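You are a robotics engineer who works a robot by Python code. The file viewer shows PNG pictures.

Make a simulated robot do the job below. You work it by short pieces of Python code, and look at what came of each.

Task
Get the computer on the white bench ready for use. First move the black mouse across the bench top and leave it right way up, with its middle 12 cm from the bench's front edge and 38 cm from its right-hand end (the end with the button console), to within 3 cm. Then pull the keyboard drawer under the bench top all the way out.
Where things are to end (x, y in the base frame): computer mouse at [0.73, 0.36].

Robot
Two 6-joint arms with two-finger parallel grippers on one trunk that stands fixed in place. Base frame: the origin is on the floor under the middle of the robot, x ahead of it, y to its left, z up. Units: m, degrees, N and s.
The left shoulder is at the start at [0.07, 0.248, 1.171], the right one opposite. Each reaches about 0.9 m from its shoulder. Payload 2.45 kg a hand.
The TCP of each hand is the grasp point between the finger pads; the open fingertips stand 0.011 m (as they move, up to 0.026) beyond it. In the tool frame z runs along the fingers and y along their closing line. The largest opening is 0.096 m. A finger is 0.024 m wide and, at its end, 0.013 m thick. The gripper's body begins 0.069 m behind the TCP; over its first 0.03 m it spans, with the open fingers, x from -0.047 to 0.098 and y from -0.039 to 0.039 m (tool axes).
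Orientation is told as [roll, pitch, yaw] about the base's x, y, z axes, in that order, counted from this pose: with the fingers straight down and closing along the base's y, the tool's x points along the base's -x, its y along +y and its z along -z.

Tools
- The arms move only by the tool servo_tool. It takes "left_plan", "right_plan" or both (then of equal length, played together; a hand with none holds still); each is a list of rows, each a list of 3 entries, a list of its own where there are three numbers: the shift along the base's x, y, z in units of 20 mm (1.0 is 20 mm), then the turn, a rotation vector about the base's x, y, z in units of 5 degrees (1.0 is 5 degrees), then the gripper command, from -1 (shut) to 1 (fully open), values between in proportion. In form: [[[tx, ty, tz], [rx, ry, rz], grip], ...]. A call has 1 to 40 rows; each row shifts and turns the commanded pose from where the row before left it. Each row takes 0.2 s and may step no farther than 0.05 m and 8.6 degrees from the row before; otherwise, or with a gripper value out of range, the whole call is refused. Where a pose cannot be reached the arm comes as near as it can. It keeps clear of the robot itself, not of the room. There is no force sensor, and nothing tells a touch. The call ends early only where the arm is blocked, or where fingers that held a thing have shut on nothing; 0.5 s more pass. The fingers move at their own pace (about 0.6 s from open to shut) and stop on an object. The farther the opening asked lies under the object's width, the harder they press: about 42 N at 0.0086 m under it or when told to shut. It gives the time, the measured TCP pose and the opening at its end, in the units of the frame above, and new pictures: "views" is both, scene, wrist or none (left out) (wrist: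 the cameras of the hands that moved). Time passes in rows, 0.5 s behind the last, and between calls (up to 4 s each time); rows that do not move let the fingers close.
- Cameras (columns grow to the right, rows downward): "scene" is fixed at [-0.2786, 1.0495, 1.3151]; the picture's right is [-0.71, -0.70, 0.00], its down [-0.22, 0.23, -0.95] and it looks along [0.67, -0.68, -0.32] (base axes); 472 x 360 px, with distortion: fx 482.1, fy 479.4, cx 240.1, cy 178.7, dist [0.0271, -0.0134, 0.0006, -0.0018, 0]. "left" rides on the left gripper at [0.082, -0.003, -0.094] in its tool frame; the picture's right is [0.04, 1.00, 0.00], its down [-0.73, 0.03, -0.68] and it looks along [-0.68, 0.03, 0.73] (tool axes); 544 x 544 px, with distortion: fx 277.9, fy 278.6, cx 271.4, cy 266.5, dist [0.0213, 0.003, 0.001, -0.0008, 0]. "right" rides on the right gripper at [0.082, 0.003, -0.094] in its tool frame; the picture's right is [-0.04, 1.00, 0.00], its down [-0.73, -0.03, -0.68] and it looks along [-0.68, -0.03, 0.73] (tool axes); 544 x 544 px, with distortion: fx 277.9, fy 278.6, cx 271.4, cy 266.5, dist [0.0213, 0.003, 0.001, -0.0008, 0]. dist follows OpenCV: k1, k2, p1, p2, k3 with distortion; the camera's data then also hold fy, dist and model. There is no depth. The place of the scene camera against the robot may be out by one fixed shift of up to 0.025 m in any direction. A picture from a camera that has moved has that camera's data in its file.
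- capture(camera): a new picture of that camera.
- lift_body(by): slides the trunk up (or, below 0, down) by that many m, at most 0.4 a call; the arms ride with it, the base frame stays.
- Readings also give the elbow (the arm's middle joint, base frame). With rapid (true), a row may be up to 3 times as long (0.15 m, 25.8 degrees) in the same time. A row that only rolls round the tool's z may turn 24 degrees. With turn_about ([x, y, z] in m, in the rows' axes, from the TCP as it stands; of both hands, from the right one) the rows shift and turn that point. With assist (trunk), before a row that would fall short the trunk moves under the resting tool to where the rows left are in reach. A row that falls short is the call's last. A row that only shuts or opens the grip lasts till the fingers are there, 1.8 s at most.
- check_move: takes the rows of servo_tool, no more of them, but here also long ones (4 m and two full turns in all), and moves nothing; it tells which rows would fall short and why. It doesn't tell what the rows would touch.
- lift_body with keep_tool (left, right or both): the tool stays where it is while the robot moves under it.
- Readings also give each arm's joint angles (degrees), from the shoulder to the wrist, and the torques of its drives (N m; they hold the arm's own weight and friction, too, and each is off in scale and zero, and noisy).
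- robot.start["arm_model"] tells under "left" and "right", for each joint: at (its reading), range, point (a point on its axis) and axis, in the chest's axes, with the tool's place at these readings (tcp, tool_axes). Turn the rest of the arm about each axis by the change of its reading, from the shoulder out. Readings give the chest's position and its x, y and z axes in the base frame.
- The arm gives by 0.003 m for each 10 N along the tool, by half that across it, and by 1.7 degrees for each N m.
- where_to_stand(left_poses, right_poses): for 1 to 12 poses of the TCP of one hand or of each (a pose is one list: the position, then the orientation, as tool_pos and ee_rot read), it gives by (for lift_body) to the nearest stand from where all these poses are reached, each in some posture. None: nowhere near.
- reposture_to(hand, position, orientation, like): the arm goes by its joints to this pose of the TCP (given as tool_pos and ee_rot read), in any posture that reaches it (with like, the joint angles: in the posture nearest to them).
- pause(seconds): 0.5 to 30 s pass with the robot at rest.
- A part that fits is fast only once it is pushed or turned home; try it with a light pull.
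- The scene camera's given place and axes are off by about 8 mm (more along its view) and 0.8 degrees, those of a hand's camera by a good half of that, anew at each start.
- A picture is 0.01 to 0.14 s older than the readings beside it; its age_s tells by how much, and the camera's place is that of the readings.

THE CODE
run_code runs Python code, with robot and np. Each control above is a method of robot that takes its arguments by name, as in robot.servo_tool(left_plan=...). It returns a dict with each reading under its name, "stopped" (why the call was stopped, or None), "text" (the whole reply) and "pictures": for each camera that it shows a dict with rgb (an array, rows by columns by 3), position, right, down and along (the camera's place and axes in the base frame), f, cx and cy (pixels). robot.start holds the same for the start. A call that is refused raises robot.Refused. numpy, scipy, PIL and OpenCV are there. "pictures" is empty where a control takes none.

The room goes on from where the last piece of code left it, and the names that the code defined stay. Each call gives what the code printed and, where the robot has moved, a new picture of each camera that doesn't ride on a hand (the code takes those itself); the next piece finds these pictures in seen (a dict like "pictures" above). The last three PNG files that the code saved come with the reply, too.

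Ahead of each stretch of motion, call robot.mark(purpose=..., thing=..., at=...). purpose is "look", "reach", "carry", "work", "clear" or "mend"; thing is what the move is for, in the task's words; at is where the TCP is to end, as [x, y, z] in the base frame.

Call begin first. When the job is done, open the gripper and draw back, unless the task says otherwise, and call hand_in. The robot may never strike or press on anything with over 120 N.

Request:
begin()

```text
The code runs in /workdir/runs/start0.
time: 0.0
left_tool_pos: [0.6798, 0.2503, 0.9468]
left_ee_rot: [-0.1, 0.0, -0.1]
left_opening: 0.0957
left_joint angles: [119.3, 0.0, 0.0, 68.3, 0.0, -50.8, 0.0]
left_joint torques: [26.6, -0.87, -1.91, -7.66, 0.21, -0.12, -0.12]
left_elbow: [0.4134, 0.2453, 1.3277]
right_tool_pos: [0.6676, 0.0083, 1.2045]
right_ee_rot: [-0.1, 0.1, 0.0]
right_opening: 0.0958
right_joint angles: [113.2, -21.7, 0.0, 1.8, 8.8, -109.5, 23.1]
right_joint torques: [20.08, 4.0, 0.89, -6.4, -0.11, -0.15, -0.12]
right_elbow: [0.4041, -0.1122, 1.2819]
trunk travel left (down, up): [-0.656, 0.184]
chest position: [0.0059, 0.0013, 1.1704]
chest axes: [[1.0, 0.0004, -0.005], [-0.0004, 1.0, -0.001], [0.005, 0.001, 1.0]]
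at 0 s; pictures: scene
```

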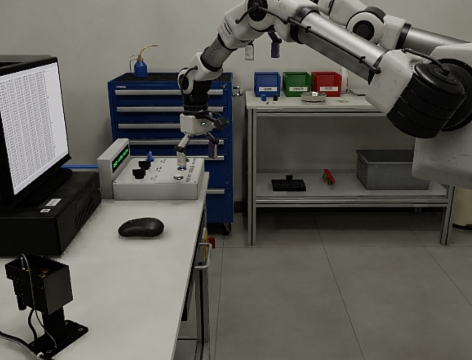

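```python
from PIL import Image
import cv2, json
print({k:(v if k not in('pictures',) else list(v)) for k,v in robot.start.items()})
P={}
for c in ['scene','left','right']:
    r=robot.capture(camera=c)
    p=r['pictures'][c];P[c]=p
    print(c,{k:v for k,v in p.items() if k!='rgb'})
    im=Image.fromarray(p['rgb']); im=im.resize((im.width*2,im.height*2),Image.LANCZOS); im.save(c+'.png')
```

```text
{'stopped': None, 'text': 'time: 0.0\nleft_tool_pos: [0.6798, 0.2503, 0.9468]\nleft_ee_rot: [-0.1, 0.0, -0.1]\nleft_opening: 0.0957\nleft_joint angles: [119.3, 0.0, 0.0, 68.3, 0.0, -50.8, 0.0]\nleft_joint torques: [26.6, -0.87, -1.91, -7.66, 0.21, -0.12, -0.12]\nleft_elbow: [0.4134, 0.2453, 1.3277]\nright_tool_pos: [0.6676, 0.0083, 1.2045]\nright_ee_rot: [-0.1, 0.1, 0.0]\nright_opening: 0.0958\nright_joint angles: [113.2, -21.7, 0.0, 1.8, 8.8, -109.5, 23.1]\nright_joint torques: [20.08, 4.0, 0.89, -6.4, -0.11, -0.15, -0.12]\nright_elbow: [0.4041, -0.1122, 1.2819]\ntrunk travel left (down, up): [-0.656, 0.184]\nchest position: [0.0059, 0.0013, 1.1704]\nchest axes: [[1.0, 0.0004, -0.005], [-0.0004, 1.0, -0.001], [0.005, 0.001, 1.0]]', 'time': 0.0, 'left_tool_pos': [0.6798, 0.2503, 0.9468], 'left_ee_rot': [-0.1, 0.0, -0.1], 'left_opening': 0.0957, 'left_joint angles': [119.3, 0.0, 0.0, 68.3, 0.0, -50.8, 0.0], 'left_joint torques': [26.6, -0.87, -1.91, -7.66, 0.21, -0.12, -0.12], 'left_elbow': [0.4134, 0.2453, 1.3277], 'right_tool_pos': [0.6676, 0.0083, 1.2045], 'right_ee_rot': [-0.1, 0.1, 0.0], 'right_opening': 0.0958, 'right_joint angles': [113.2, -21.7, 0.0, 1.8, 8.8, -109.5, 23.1], 'right_joint torques': [20.08, 4.0, 0.89, -6.4, -0.11, -0.15, -0.12], 'right_elbow': [0.4041, -0.1122, 1.2819], 'trunk travel left (down, up)': [-0.656, 0.184], 'chest position': [0.0059, 0.0013,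 1.1704], 'chest axes': [[1.0, 0.0004, -0.005], [-0.0004, 1.0, -0.001], [0.005, 0.001, 1.0]], 'pictures': ['scene', 'right', 'left'], 'arm_model': {'left': {'at': [119.33, 0.0, 0.0, 68.28, 0.0, -50.83, 0.0], 'range': [[-66.0, 170.0], [-23.0, 147.0], [0.0, 0.0], [2.0, 144.0], [-164.0, 164.0], [-115.0, 115.0], [-172.0, 172.0]], 'point': [[0.0641, 0.1748, 0.0007], [0.0641, 0.2471, 0.0008], [0.1621, 0.2471, 0.0565], [0.4061, 0.247, 0.1596], [0.5032, 0.247, 0.1216], [0.6685, 0.2471, -0.0106], [0.669, 0.2472, -0.0656]], 'axis': [[0.0, -1.0, -0.001], [-0.4943, -0.0008, 0.8693], [0.0, 0.0, 0.0], [0.0, 1.0, 0.0009], [-0.7809, -0.0006, 0.6247], [0.0, -1.0, -0.0009], [-0.0089, -0.0009, 1.0]], 'slides': [False, False, False, False, False, False, False], 'tcp': [0.6703, 0.2473, -0.2172], 'tool_axes': [[-1.0, 0.0, -0.0089], [0.0, 1.0, 0.0009], [0.0089, 0.0009, -1.0]]}, 'right': {'at': [113.21, -21.75, 0.0, 1.83, 8.82, -109.48, 23.11], 'range': [[-66.0, 170.0], [-23.0, 147.0], [0.0, 0.0], [2.0, 144.0], [-164.0, 164.0], [-115.0, 115.0], [-172.0, 172.0]], 'point': [[0.0641, -0.177, 0.0004], [0.0641, -0.2493, 0.0003], [0.1602, -0.2076, 0.0421], [0.3966, -0.1102, 0.1112], [0.4711, -0.073, 0.174], [0.654, 0.0053, 0.2462], [0.6545, 0.0053, 0.1912]], 'axis': [[0.0, -1.0, -0.001], [0.3987, 0.0009, -0.9171], [0.0, 0.0, 0.0], [-0.3398, 0.929, -0.1468], [0.8641, 0.37, 0.3412], [0.3927, -0.9197, 0.0027], [0.0085, 0.0007, -1.0]], 'slides': [False, False, False, False, False, False, False], 'tcp': [0.6558, 0.0054, 0.0396], 'tool_axes': [[-1.0, -0.0002, -0.0085], [-0.0002, 1.0, 0.0007], [0.0085, 0.0007, -1.0]]}}}
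scene {'position': array([-0.2786,  1.0495,  1.3151]), 'right': array([-0.7122, -0.702 ,  0.    ]), 'down': array([-0.2221,  0.2253, -0.9486]), 'along': array([ 0.6659, -0.6756, -0.3164]), 'f': 482.1, 'cx': 240.1, 'cy': 178.7, 'fy': 479.4, 'dist': array([ 0.0271, -0.0134,  0.0006, -0.0018,  0.    ]), 'model': 'radial', 'age_s': 0.022}
left {'position': array([0.5978, 0.247 , 1.0403]), 'right': array([-3.960e-02,  9.992e-01, -9.000e-04]), 'down': array([0.7349, 0.0298, 0.6775]), 'along': array([ 0.677 ,  0.0262, -0.7354]), 'f': 277.9, 'cx': 271.4, 'cy': 266.5, 'fy': 278.6, 'dist': array([ 0.0213,  0.003 ,  0.001 , -0.0008,  0.    ]), 'model': 'radial', 'age_s': 0.023}
right {'position': array([0.5863, 0.0117, 1.2971]), 'right': array([ 0.0385,  0.9992, -0.0011]), 'down': array([ 0.735 , -0.0275,  0.6775]), 'along': array([ 0.6769, -0.0269, -0.7355]), 'f': 277.9, 'cx': 271.4, 'cy': 266.5, 'fy': 278.6, 'dist': array([ 0.0213,  0.003 ,  0.001 , -0.0008,  0.    ]), 'model': 'radial', 'age_s': 0.022}
at 0 s; pictures: scene.png, left.png, right.png
```

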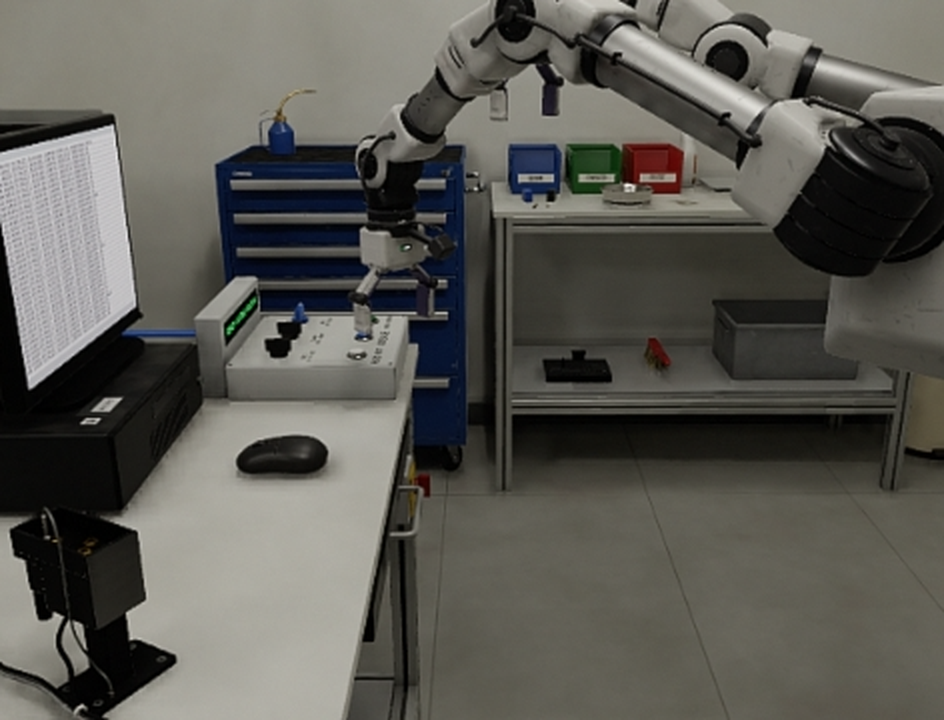

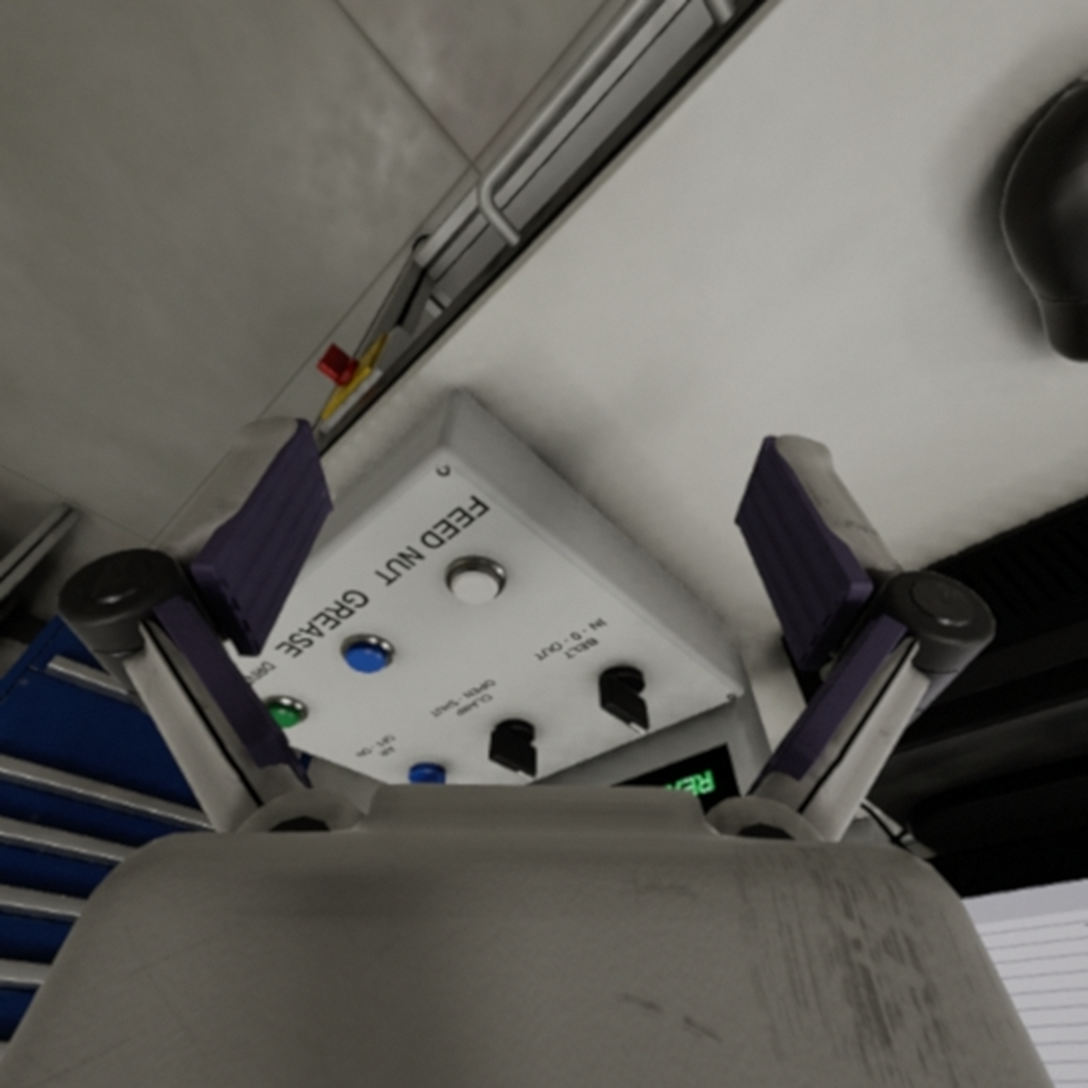

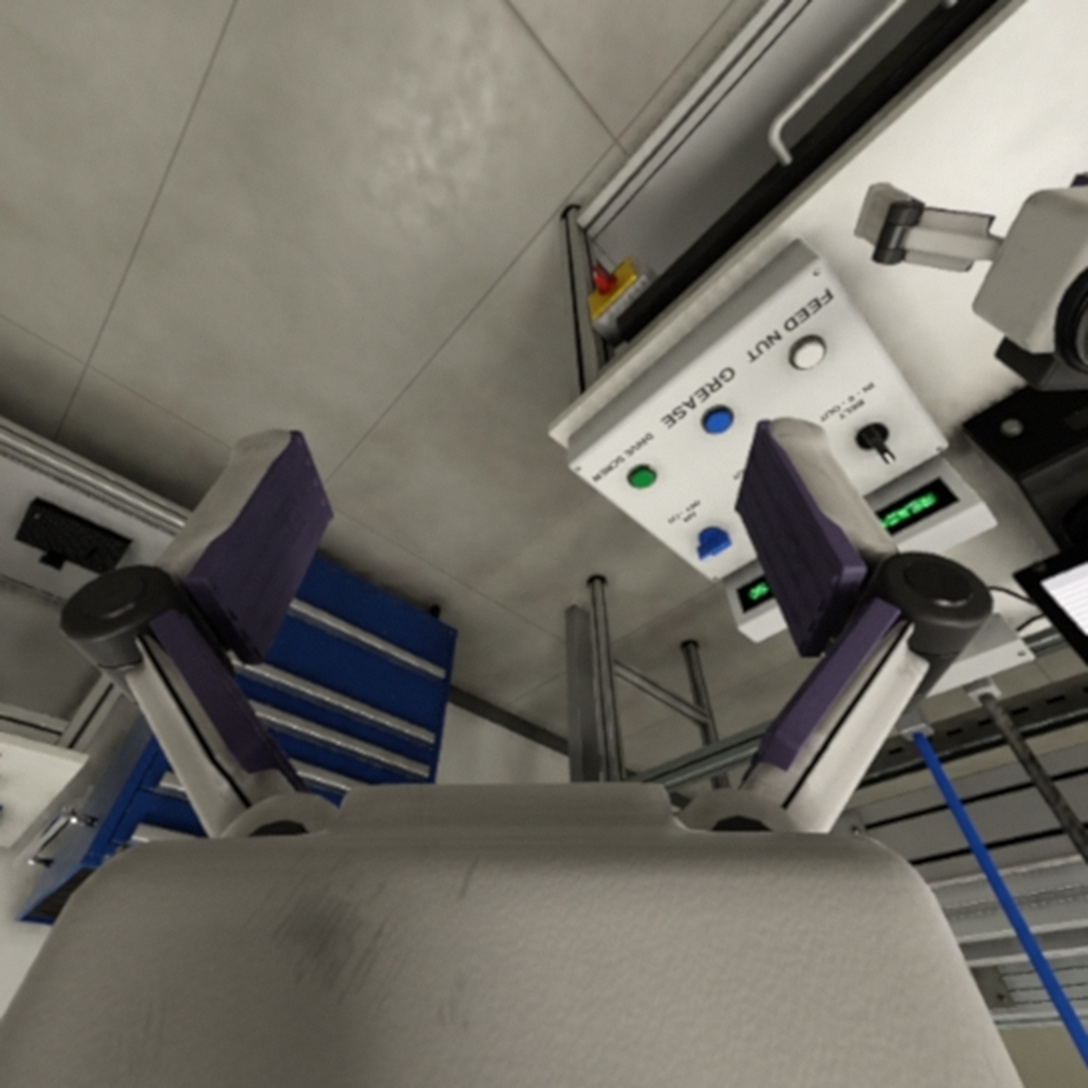

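```python
def ray(p,u,v):
    K=np.array([[p['f'],0,p['cx']],[0,p['fy'],p['cy']],[0,0,1]])
    x,y=cv2.undistortPoints(np.array([[[u,v]]],float),K,np.array(p['dist'],float))[0,0]
    d=x*np.array(p['right'])+y*np.array(p['down'])+np.array(p['along'])
    return np.array(p['position']),d/np.linalg.norm(d)
def tri(*rs):
    A=np.zeros((3,3));b=np.zeros(3)
    for o,d in rs:
        M=np.eye(3)-np.outer(d,d);A+=M;b+=M@o
    x=np.linalg.solve(A,b)
    return x.round(4),[round(float(np.linalg.norm(np.cross(x-o,d))),4) for o,d in rs]
def onz(r,z):
    o,d=r; return (o+d*(z-o[2])/d[2]).round(4)
def proj(p,X):
    X=np.atleast_2d(np.array(X,float))-p['position']
    c=np.stack([X@p['right'],X@p['down'],X@p['along']],1)
    K=np.array([[p['f'],0,p['cx']],[0,p['fy'],p['cy']],[0,0,1]])
    return cv2.projectPoints(c,np.zeros(3),np.zeros(3),K,np.array(p['dist'],float))[0][:,0]
def r2(c,u,v): return ray(P[c],(u+.5)/2-.5,(v+.5)/2-.5)
def crop(p,box,s,name,gamma=1.0):
    a=p['rgb'].astype(float)/255
    a=(a**gamma*255).astype(np.uint8)
    im=Image.fromarray(a).crop(box); im=im.resize((im.width*s,im.height*s),Image.BICUBIC); im.save(name)
print('white',tri(r2('left',476,582),r2('right',808,351)),tri(r2('left',476,582),r2('right',808,351),r2('scene',356,354)))
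print('blue',tri(r2('left',366,655),r2('right',717,419)))
print('corner',tri(r2('left',460,388),r2('right',798,240)),tri(r2('left',460,388),r2('right',798,240),r2('scene',395,399)))
print('handle',tri(r2('left',484,195),r2('right',775,133)),tri(r2('left',484,195),r2('right',775,133),r2('scene',421,490)))
print(proj(P['scene'],[robot.start['left_tool_pos'],robot.start['right_tool_pos']])*2)
crop(P['scene'],(100,180,240,340),7,'a.png',.7)
crop(P['left'],(140,0,400,230),4,'b.png',.7)
crop(P['right'],(270,0,544,240),4,'c.png',.7)
```

```text
white (array([0.7962, 0.2215, 0.8588]), [0.0014, 0.0014]) (array([0.7919, 0.2203, 0.8686]), [0.0043, 0.0043, 0.0053])
blue (array([0.8575, 0.1586, 0.8588]), [0.0017, 0.0017])
corner (array([0.7274, 0.2127, 0.8005]), [0.0004, 0.0004]) (array([0.7221, 0.2104, 0.8156]), [0.005, 0.0038, 0.0029])
handle (array([0.6728, 0.2164, 0.6805]), [0.0002, 0.0002]) (array([0.67  , 0.2139, 0.6918]), [0.0034, 0.0019, 0.0029])
[[389.61942007 325.13464063]
 [520.32638429 119.0636447 ]]
at 0 s; pictures: a.png, b.png, c.png
```

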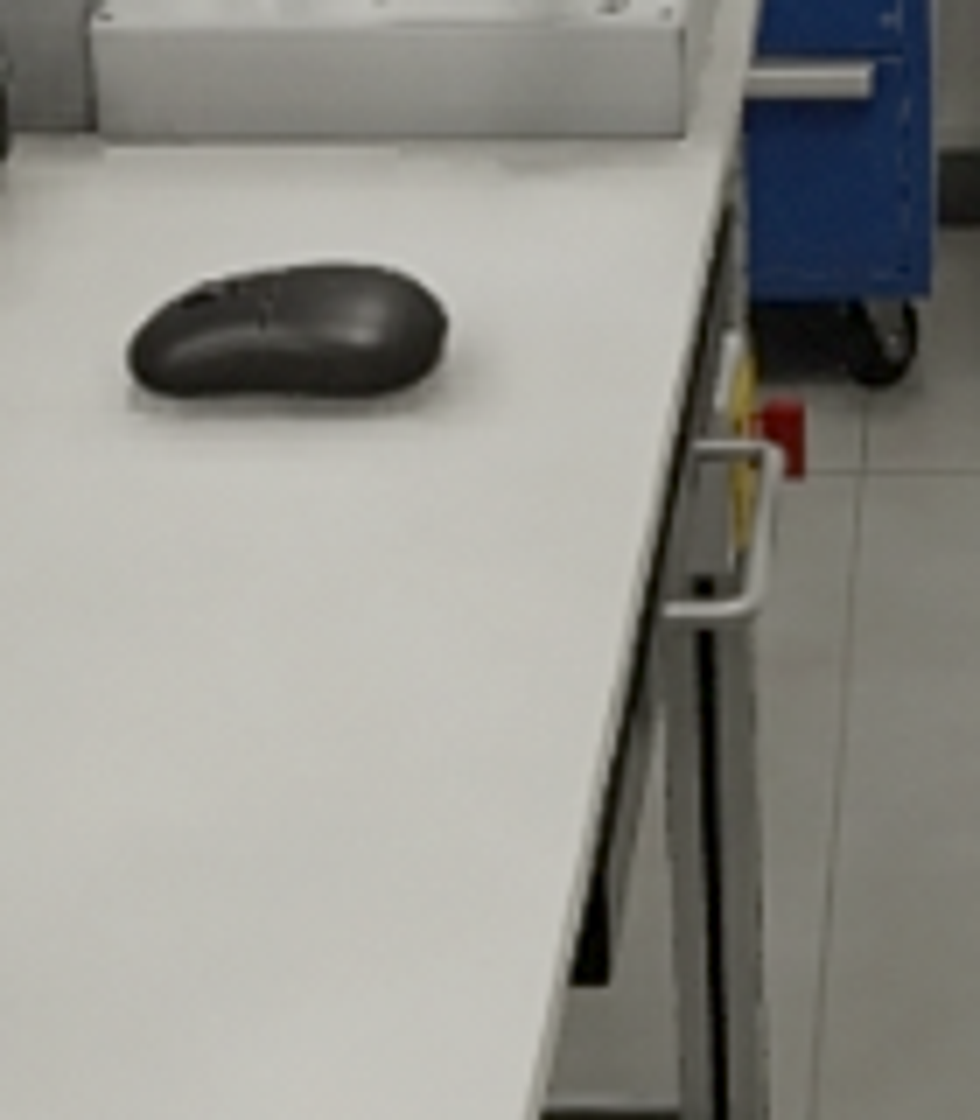

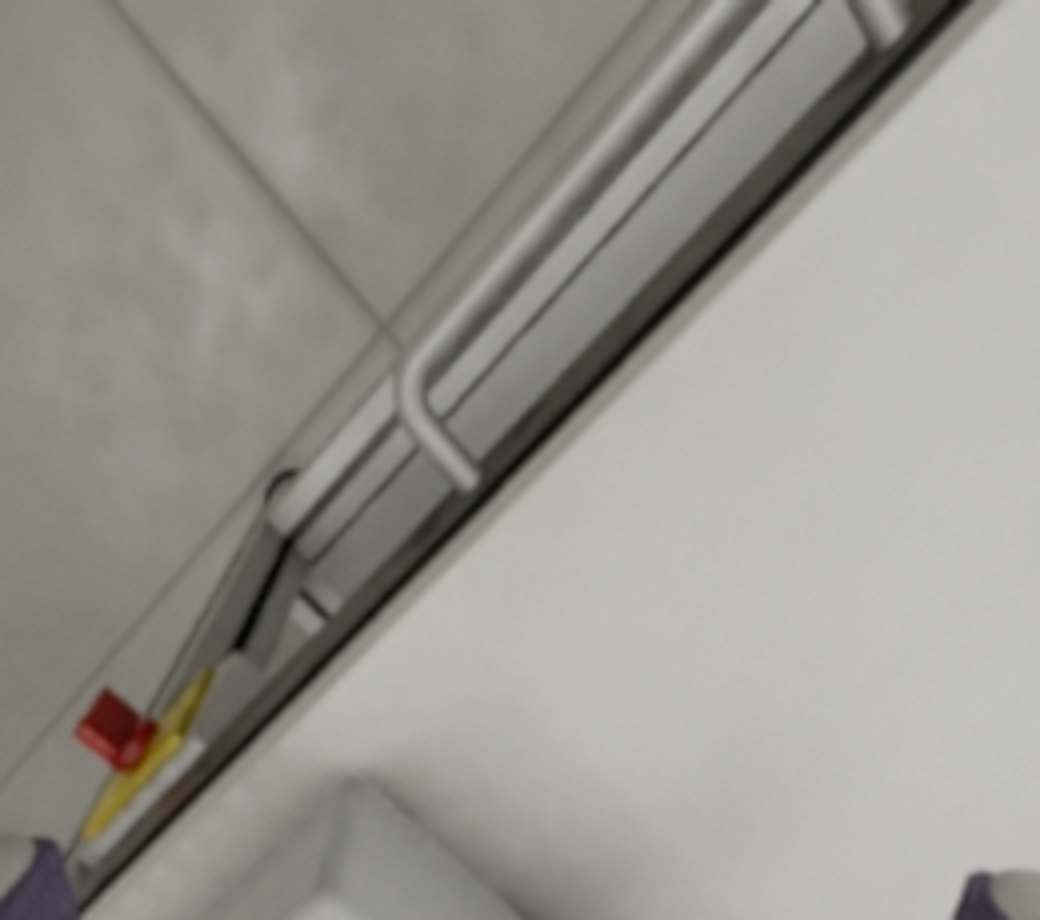

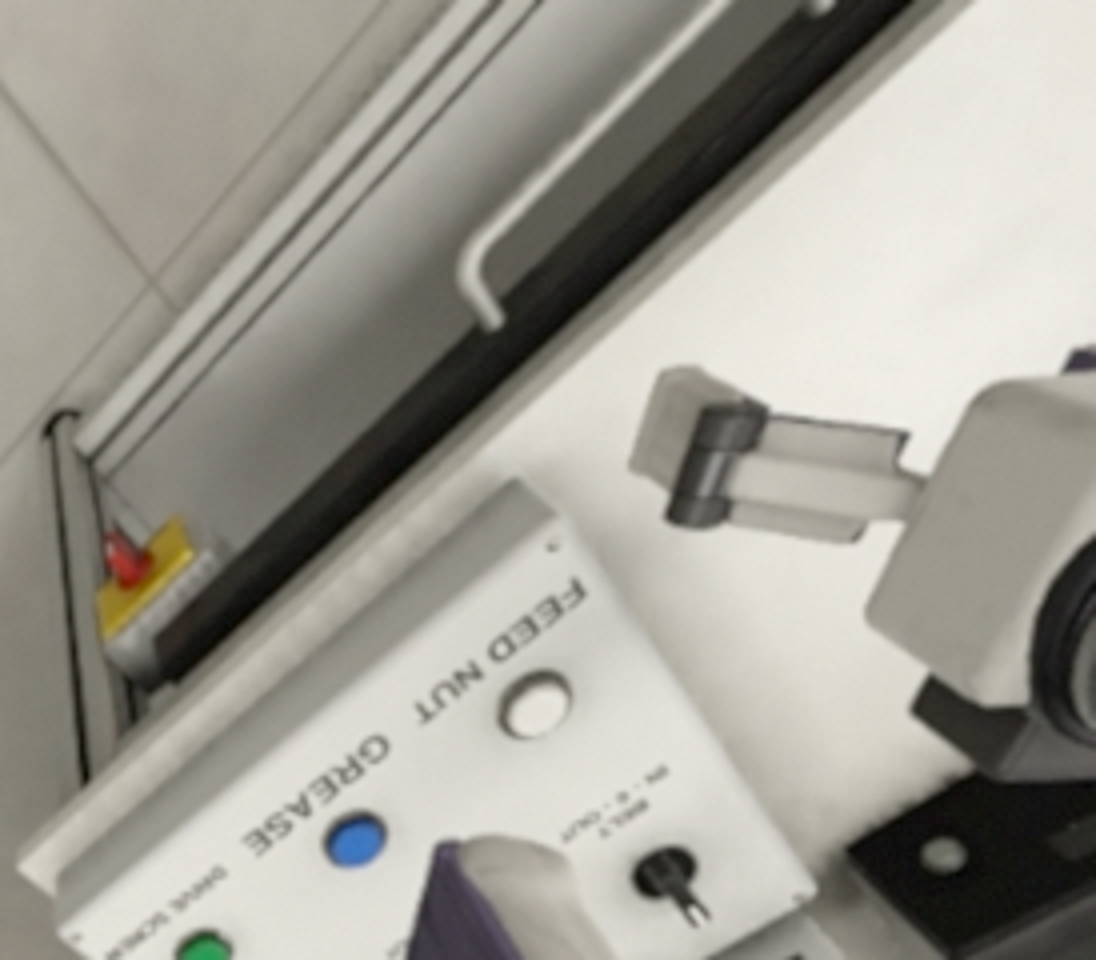

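```python
def rc(c,box,s,u,v): return ray(P[c],box[0]+(u+.5)/s-.5,box[1]+(v+.5)/s-.5)
A=lambda u,v: rc('scene',(100,180),7,u,v)
B=lambda u,v: rc('left',(140,0),4,u,v)
C=lambda u,v: rc('right',(270,0),4,u,v)
print('post R',tri(B(472,482),C(494,322)))
print('post L',tri(B(890,38),C(818,6)))
print('bend',tri(B(410,390),C(468,268)))
print('corner',tri(B(358,776),C(516,480)))
print('screw',tri(r2('left',443,470),C(552,545)))
print('screw2',tri(r2('left',732,697),C(798,898)))
for z in (.79,.80,.81):
    print(z,'L',onz(B(1008,0),z),onz(B(400,600),z),onz(B(110,905),z),'R',onz(C(975,0),z),onz(C(400,515),z),onz(C(20,862),z))
pts=np.array([[0.7962, 0.2215, 0.8588],[0.7274, 0.2127, 0.8005],[0.6728, 0.2164, 0.6805]])
print(proj(P['scene'],pts)*2+.5)
for z in (.81,.82):
  print('mouse scene',onz(A(128,355),z),onz(A(448,330),z))
  print('mouse left',[onz(r2('left',u,v),z) for u,v in [(1085,80),(1030,135),(1003,210),(1035,295),(1055,350),(1085,360)]])
```

```text
post R (array([0.6955, 0.2341, 0.6767]), [0.0005, 0.0005])
post L (array([0.5973, 0.333 , 0.6771]), [0.0001, 0.0001])
bend (array([0.6736, 0.2166, 0.6769]), [0.0004, 0.0004])
corner (array([0.727 , 0.2122, 0.8011]), [0.0004, 0.0004])
screw (array([0.7356, 0.2108, 0.8537]), [0.0001, 0.0001])
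screw2 (array([0.9012, 0.3746, 0.8532]), [0.0018, 0.0018])
0.79 L [0.5926 0.324  0.79  ] [0.6897 0.2224 0.79  ] [0.7734 0.1415 0.79  ] R [0.5973 0.3236 0.79  ] [0.7419 0.1718 0.79  ] [0.9056 0.0057 0.79  ]
0.8 L [0.5928 0.3209 0.8   ] [0.6861 0.2234 0.8   ] [0.7664 0.1457 0.8   ] R [0.597  0.3175 0.8   ] [0.7388 0.1687 0.8   ] [0.8993 0.0058 0.8   ]
0.81 L [0.593  0.3178 0.81  ] [0.6824 0.2244 0.81  ] [0.7594 0.1499 0.81  ] R [0.5968 0.3113 0.81  ] [0.7357 0.1655 0.81  ] [0.893  0.0059 0.81  ]
[[355.42321252 363.03760755]
 [391.62218588 410.19255081]
 [416.57718939 497.36026769]]
mouse scene [0.7144 0.4768 0.81  ] [0.6506 0.3839 0.81  ]
mouse left [array([0.6089, 0.4183, 0.81  ]), array([0.6227, 0.4105, 0.81  ]), array([0.6443, 0.4152, 0.81  ]), array([0.673 , 0.4457, 0.81  ]), array([0.695 , 0.4685, 0.81  ]), array([0.699 , 0.4839, 0.81  ])]
mouse scene [0.6948 0.4882 0.82  ] [0.6322 0.3971 0.82  ]
mouse left [array([0.6084, 0.4108, 0.82  ]), array([0.6216, 0.4034, 0.82  ]), array([0.6423, 0.4079, 0.82  ]), array([0.6698, 0.4371, 0.82  ]), array([0.6908, 0.4589, 0.82  ]), array([0.6946, 0.4737, 0.82  ])]
at 0 s; pictures: none, as the robot has not moved
```

```python
S=dict(P['scene']); S['cx']+=1.5; S['cy']-=4.7; P['sc']=S
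A=lambda u,v: rc('sc',(100,180),7,u,v)
print('edge',onz(A(745,100),.80),onz(A(640,600),.8),onz(A(525,1110),.8))
for z in (.805,.81,.815,.82):
  print('mouse scene',onz(A(128,355),z),onz(A(448,330),z))
print('bottom',onz(A(180,398),.801),onz(A(370,398),.801))
print('top',onz(A(330,263),.835),onz(A(330,263),.84))
print('handle',onz(A(775,455),.677),onz(A(752,605),.677))
crop(P['left'],(444,10,544,200),6,'b.png',.6)
crop(P['scene'],(105,205,175,250),14,'a.png',.55)
# top-down mosaic
def ortho(p,z,x0,x1,y0,y1,res=.0005):
    xs=np.arange(x1,x0,-res); ys=np.arange(y1,y0,-res)
    X,Y=np.meshgrid(xs,ys,indexing='ij')
    uv=proj(p,np.stack([X.ravel(),Y.ravel(),np.full(X.size,z)],1)).reshape(*X.shape,2).astype(np.float32)
    im=cv2.remap(p['rgb'],uv[...,0],uv[...,1],cv2.INTER_CUBIC)
    im=((im/255.)**.7*255).astype(np.uint8)
    for x in np.arange(np.ceil(x0*20)/20,x1,.05):
        r=int((x1-x)/res); cv2.line(im,(0,r),(im.shape[1],r),(255,0,0),1); cv2.putText(im,'%.2f'%x,(2,r-2),0,.45,(255,0,0))
    for y in np.arange(np.ceil(y0*20)/20,y1,.05):
        c=int((y1-y)/res); cv2.line(im,(c,0),(c,im.shape[0]),(0,0,255),1); cv2.putText(im,'%.2f'%y,(c+2,12),0,.45,(0,0,255))
    return im
Image.fromarray(np.hstack([ortho(P['left'],.80,.5,.95,.15,.65,.0007),ortho(P['sc'],.80,.5,.95,.15,.65,.0007)])).save('c.png')
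```

```text
edge [0.7486 0.1596 0.8   ] [0.4456 0.4694 0.8   ] [0.2759 0.6455 0.8   ]
mouse scene [0.7026 0.4889 0.805 ] [0.6391 0.3975 0.805 ]
mouse scene [0.6929 0.4944 0.81  ] [0.6301 0.4039 0.81  ]
mouse scene [0.6833 0.4999 0.815 ] [0.6212 0.4103 0.815 ]
mouse scene [0.6737 0.5054 0.82  ] [0.6122 0.4167 0.82  ]
bottom [0.6669 0.4909 0.801 ] [0.62   0.4451 0.801 ]
top [0.6609 0.4307 0.835 ] [0.6511 0.4372 0.84  ]
handle [0.6724 0.2139 0.677 ] [0.5852 0.3037 0.677 ]
at 0 s; pictures: b.png, a.png, c.png
```

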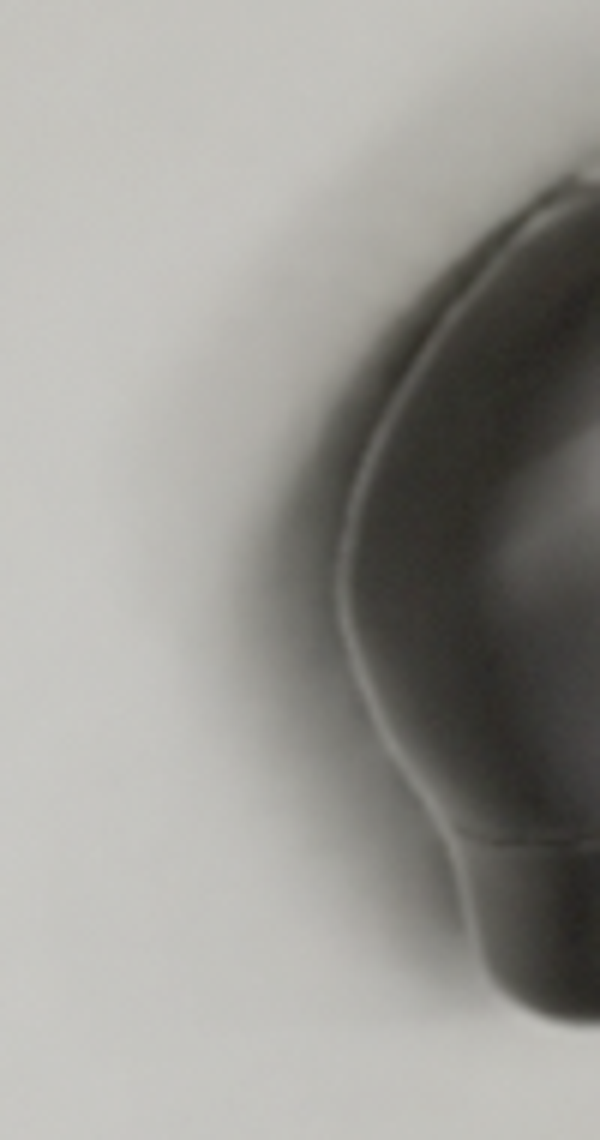

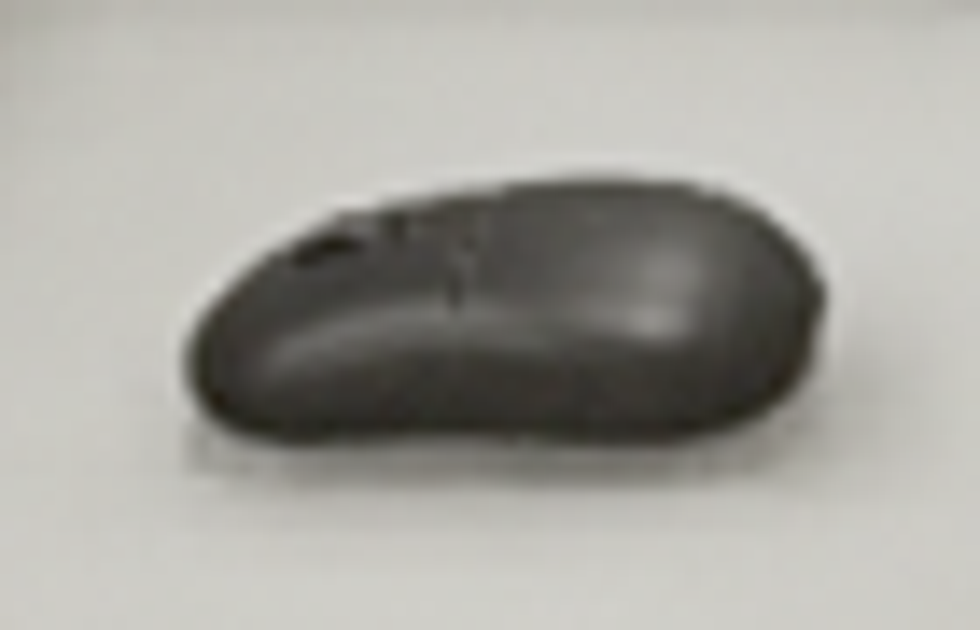

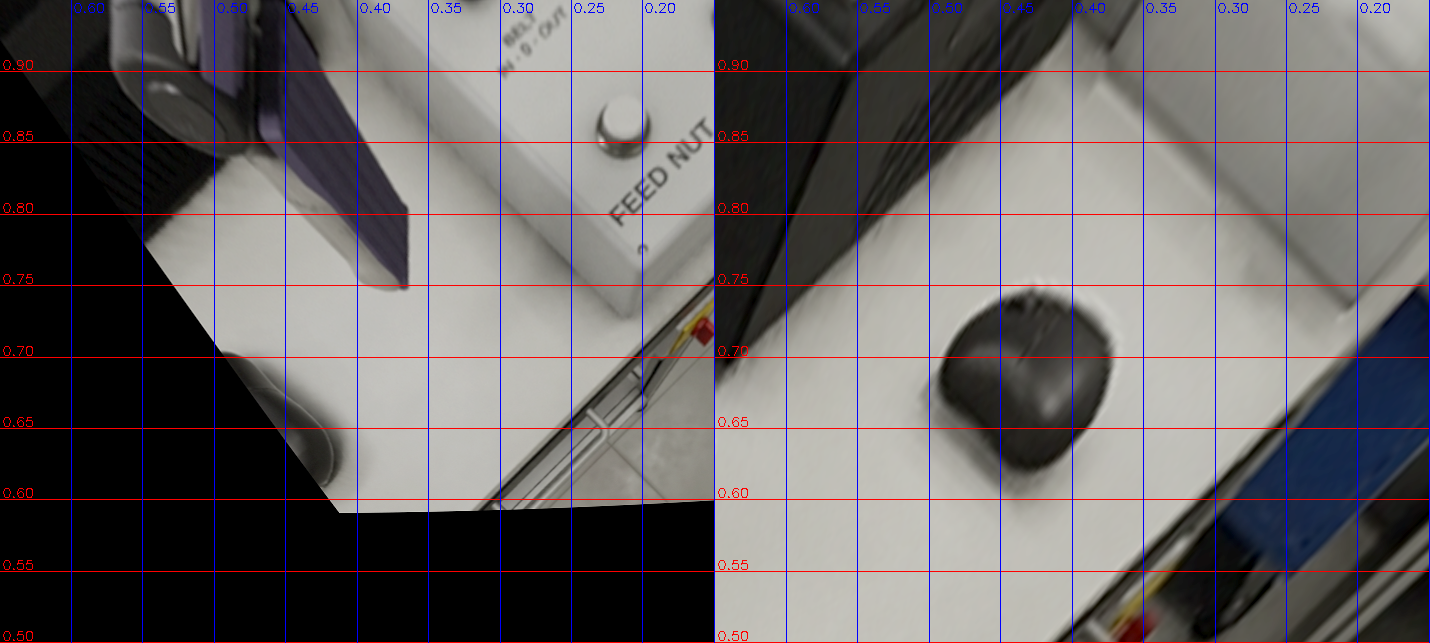

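```python
from scipy.spatial.transform import Rotation as Rot, Slerp
from scipy.interpolate import CubicSpline, PchipInterpolator
R0=np.diag([-1.,1,-1])
def Rof(rpy): return Rot.from_euler('xyz',rpy,degrees=True).as_matrix()@R0
def rpyof(R): return Rot.from_matrix(R@R0.T).as_euler('xyz',degrees=True)
last=robot.start
def rows_from(poses,p0,Ra):
    rows=[];p=np.array(p0,float);R=Ra
    for q,Q,g in poses:
        rv=Rot.from_matrix(Q@R.T).as_rotvec(degrees=True)
        rows.append([((np.array(q)-p)/.02).tolist(),(rv/5).tolist(),float(g)]);p=np.array(q);R=Q
    return rows
def ease(n):
    t=np.arange(1,n+1)/n
    return .35*t+.65*(3*t*t-2*t**3)
def line(p0,Ra,p1,Rb,n,g0,g1=None):
    g1=g0 if g1 is None else g1
    sl=Slerp([0,1],Rot.from_matrix([Ra,Rb]))
    return [(np.array(p0)+(np.array(p1)-np.array(p0))*s,sl(min(s,1)).as_matrix(),g0+(g1-g0)*s) for s in ease(n)]
def cur(): return np.array(last['left_tool_pos']),Rof(last['left_ee_rot'])
def go(poses,views='wrist',start=None,**kw):
    global last
    p,R=start or cur()
    last=robot.servo_tool(left_plan=rows_from(poses,p,R),views=views,**kw)
    print('\n'.join(l for l in last['text'].split('\n') if not l.startswith('right')), '\nstopped:',last['stopped'])
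    if 'left' in last['pictures']:
        P['l']=last['pictures']['left']; crop(P['l'],(0,0,544,544),2,'left.png',.8)
    return last
p,R=cur()
tgt=[0.645,0.46,0.895]
ps=line(p,R,tgt,Rof([0,0,47]),9,1)
print(robot.check_move(left_plan=rows_from(ps+[([.645,.46,.815],Rof([0,0,47]),1),([.728,.36,.815],Rof([0,0,45]),1)],p,R))['text'])
```

```text
every row is in reach
at 0 s; pictures: scene
```

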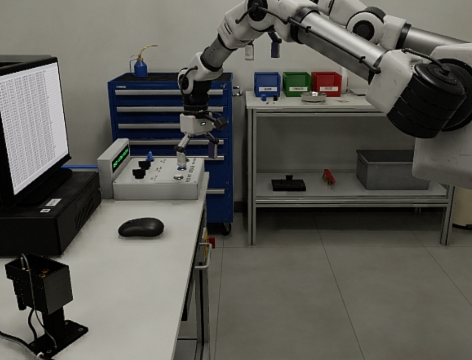

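```python
robot.mark(purpose='reach',thing='black mouse',at=[0.645,0.46,0.816])
go(ps);
Image.fromarray(ortho(P['l'],.815,.55,.78,.34,.58,.00025)).save('c.png')
```

```text
time: 3.3
left_tool_pos: [0.6446, 0.4562, 0.8952]
left_ee_rot: [0.3, 0.0, 47.2]
left_opening: 0.0957
left_joint angles: [115.4, 23.0, 0.0, 66.4, -13.4, -47.9, 35.3]
left_joint torques: [26.06, -3.82, -1.74, -7.63, 0.13, -0.12, -0.15]
left_elbow: [0.3969, 0.3942, 1.2916]
left joints allow a turn about the tool's z of: [200.0, -130.0]
trunk travel left (down, up): [-0.656, 0.184]
chest position: [0.0055, 0.0017, 1.1718]
chest axes: [[1.0, 0.0, -0.0048], [0.0, 1.0, -0.0017], [0.0048, 0.0017, 1.0]] 
stopped: None
at 3 s; pictures: scene, left.png, c.png
```

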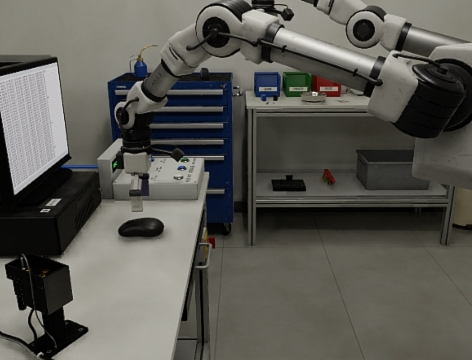

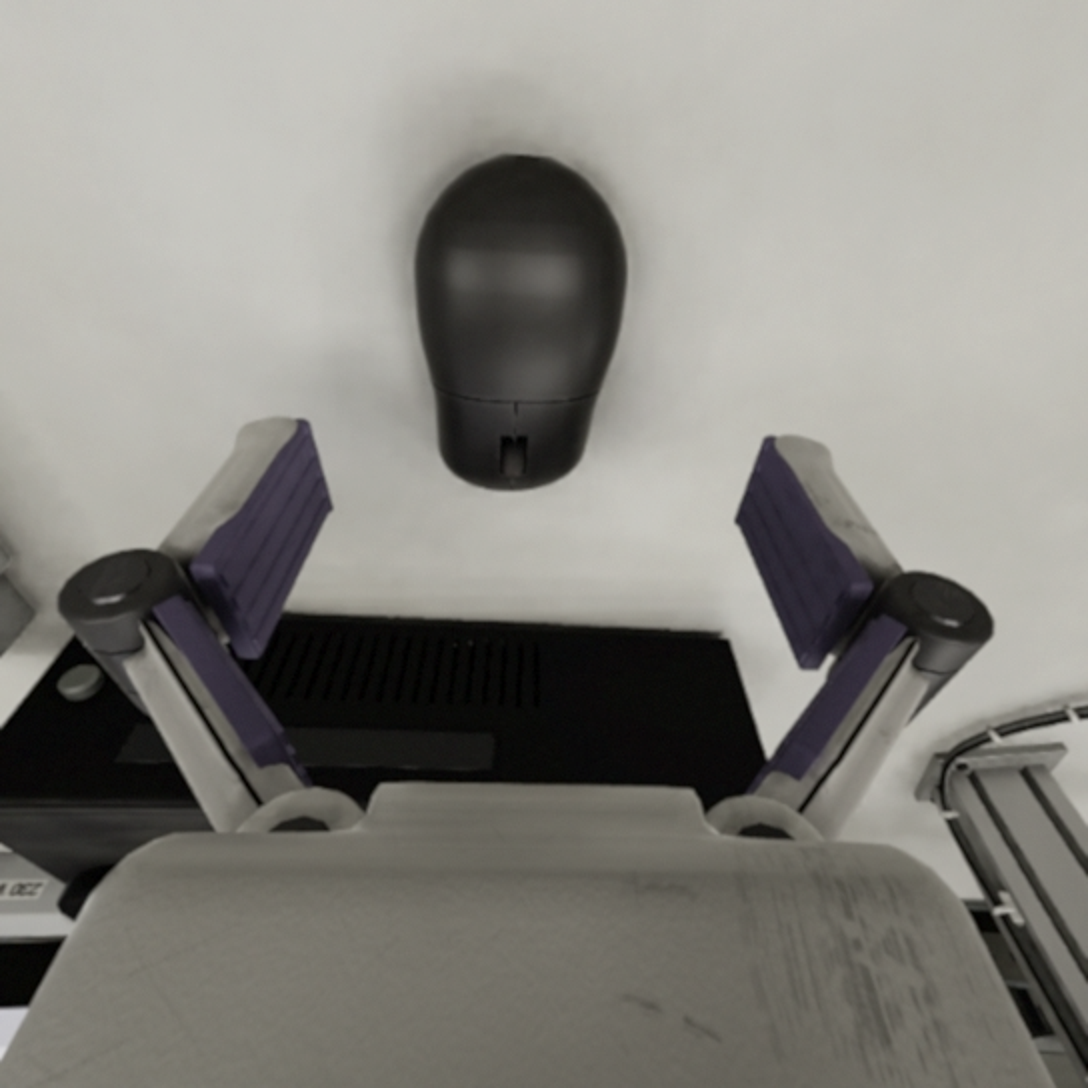

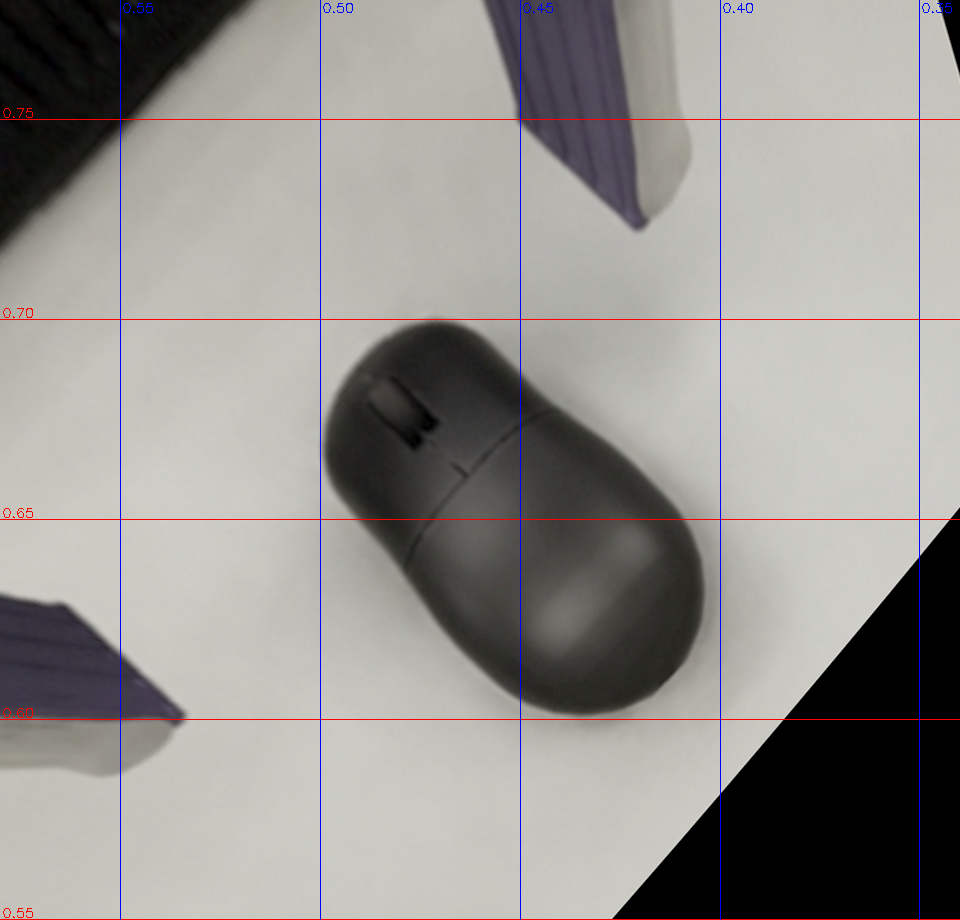

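```python
r=robot.capture(camera='left'); print(r['text'][:300]); P['l']=r['pictures']['left']; P['l1']=P['l']
def mouse_fit(p,seed,z=.815,th=110):
    g=cv2.cvtColor(p['rgb'],cv2.COLOR_RGB2GRAY)
    m=(g<th).astype(np.uint8)
    cs,_=cv2.findContours(m,cv2.RETR_EXTERNAL,cv2.CHAIN_APPROX_NONE)
    c=[c for c in cs if cv2.pointPolygonTest(c,seed,False)>0][0][:,0]
    W=np.array([onz(ray(p,u,v),z)[:2] for u,v in c])
    M=cv2.moments((W*1000).astype(np.float32))
    a=.5*np.arctan2(2*M['mu11'],M['mu20']-M['mu02']); u=np.array([np.cos(a),np.sin(a)]);w=np.array([-u[1],u[0]])
    s=W@u;t=W@w
    cen=u*(s.max()+s.min())/2+w*(t.max()+t.min())/2
    print('mid',cen,'ang',np.degrees(a),'L',np.ptp(s),'W',np.ptp(t),'centroid',M['m10']/M['m00'],M['m01']/M['m00'])
    s=s-cen@u
    print([(round(k,3),round(np.ptp(t[abs(s-k)<.002]),4)) for k in np.arange(-.04,.041,.01)])
mouse_fit(P['l'],(260,160))
print(tri(rc('left',(444,10),6,455,830),r2('l',435,390)))
print([onz(r2('l',u,v),.8) for u,v in [(300,614),(725,636)]],[onz(r2('left',u,v),.8) for u,v in [(910,565),(1085,498)]])
```

```text
taken
mid [0.64978356 0.45161494] ang 43.72760260759374 L 0.11144077827320509 W 0.0642836749876244 centroid 649.1207203971389 450.90883066076736
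[(np.float64(-0.04), np.float64(0.0558)), (np.float64(-0.03), np.float64(0.0624)), (np.float64(-0.02), np.float64(0.0637)), (np.float64(-0.01), np.float64(0.0639)), (np.float64(0.0), np.float64(0.0622)), (np.float64(0.01), np.float64(0.0586)), (np.float64(0.02), np.float64(0.0561)), (np.float64(0.03), np.float64(0.0549)), (np.float64(0.04), np.float64(0.0527))]
(array([0.6723, 0.4392, 0.822 ]), [0.0028, 0.0028])
[array([0.8381, 0.4878, 0.8   ]), array([0.6769, 0.6529, 0.8   ])] [array([0.8359, 0.4816, 0.8   ]), array([0.7806, 0.5491, 0.8   ])]
at 3 s; pictures: none, as the robot has not moved
```

```python
print(P['l']['position'],last['pictures']['left']['position'])
p,R=cur()
G=np.array([0.6425,0.445,0.827]); RG=Rof([0,0,43])
robot.mark(purpose='reach',thing='black mouse',at=G.tolist())
go(line(p,R,G,RG,5,1));
```

```text
[0.5904 0.3945 0.9888] [0.5904 0.3945 0.9888]
time: 4.8
left_tool_pos: [0.6422, 0.4474, 0.8264]
left_ee_rot: [-0.3, 0.2, 43.0]
left_opening: 0.0957
left_joint angles: [107.7, 21.8, 0.0, 64.7, -9.1, -41.9, 29.0]
left_joint torques: [25.97, -3.59, -1.61, -7.33, 0.33, -0.1, -0.22]
left_elbow: [0.4137, 0.3864, 1.2472]
left joints allow a turn about the tool's z of: [200.0, -140.0]
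trunk travel left (down, up): [-0.656, 0.184]
chest position: [0.0056, 0.0018, 1.1718]
chest axes: [[1.0, 0.0, -0.0049], [0.0, 1.0, -0.0017], [0.0049, 0.0017, 1.0]] 
stopped: None
at 5 s; pictures: scene, left.png
```

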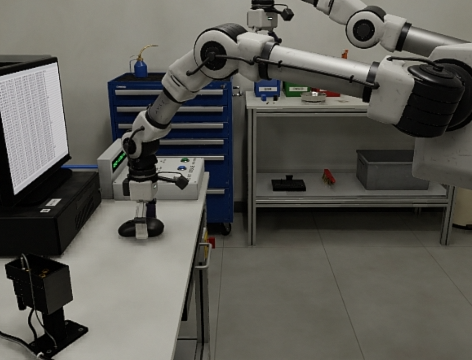

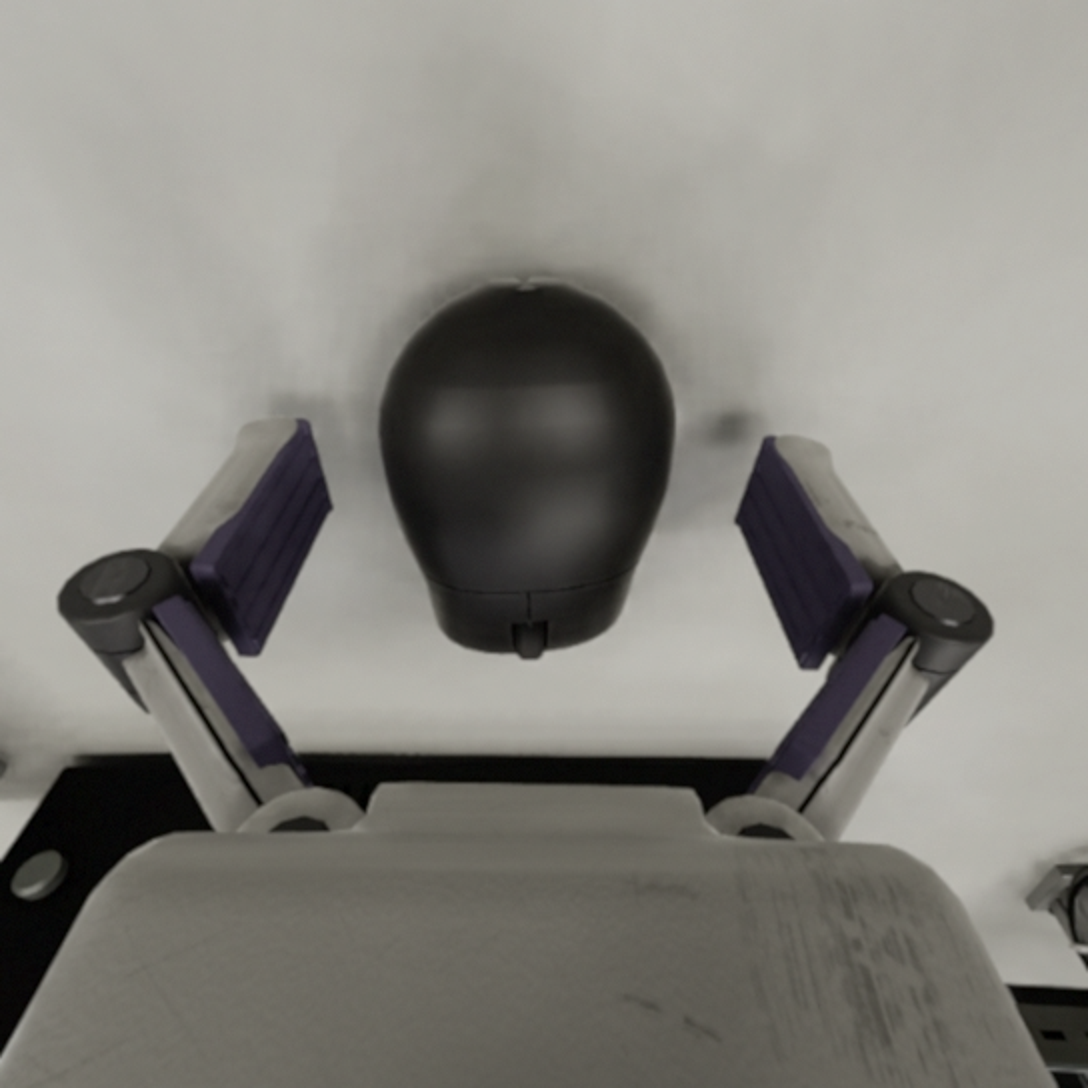

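```python
mouse_fit(P['l'],(260,220))
p,R=cur()
gm=0.055/0.096*2-1
go([(p,R,gm)]);
```

```text
mid [0.6494684  0.45251985] ang 41.37618098956468 L 0.12060386439849291 W 0.09345304644818236 centroid 648.7231673524855 449.7204755146262
[(np.float64(-0.04), np.float64(0.0573)), (np.float64(-0.03), np.float64(0.0847)), (np.float64(-0.02), np.float64(0.0759)), (np.float64(-0.01), np.float64(0.0757)), (np.float64(0.0), np.float64(0.0665)), (np.float64(0.01), np.float64(0.0629)), (np.float64(0.02), np.float64(0.0592)), (np.float64(0.03), np.float64(0.0564)), (np.float64(0.04), np.float64(0.0538))]
time: 6.0
left_tool_pos: [0.6406, 0.4474, 0.8277]
left_ee_rot: [-0.3, 0.1, 43.1]
left_opening: 0.0624
left_joint angles: [107.9, 21.9, 0.0, 64.9, -9.3, -41.6, 29.1]
left_joint torques: [25.52, -4.02, -1.67, -6.14, 0.23, -0.11, -0.19]
left_elbow: [0.4096, 0.3895, 1.248]
left joints allow a turn about the tool's z of: [200.0, -140.0]
trunk travel left (down, up): [-0.656, 0.184]
chest position: [0.0055, 0.0017, 1.1718]
chest axes: [[1.0, -0.0001, -0.0048], [0.0001, 1.0, -0.0017], [0.0048, 0.0017, 1.0]] 
stopped: None
at 6 s; pictures: scene, left.png
```

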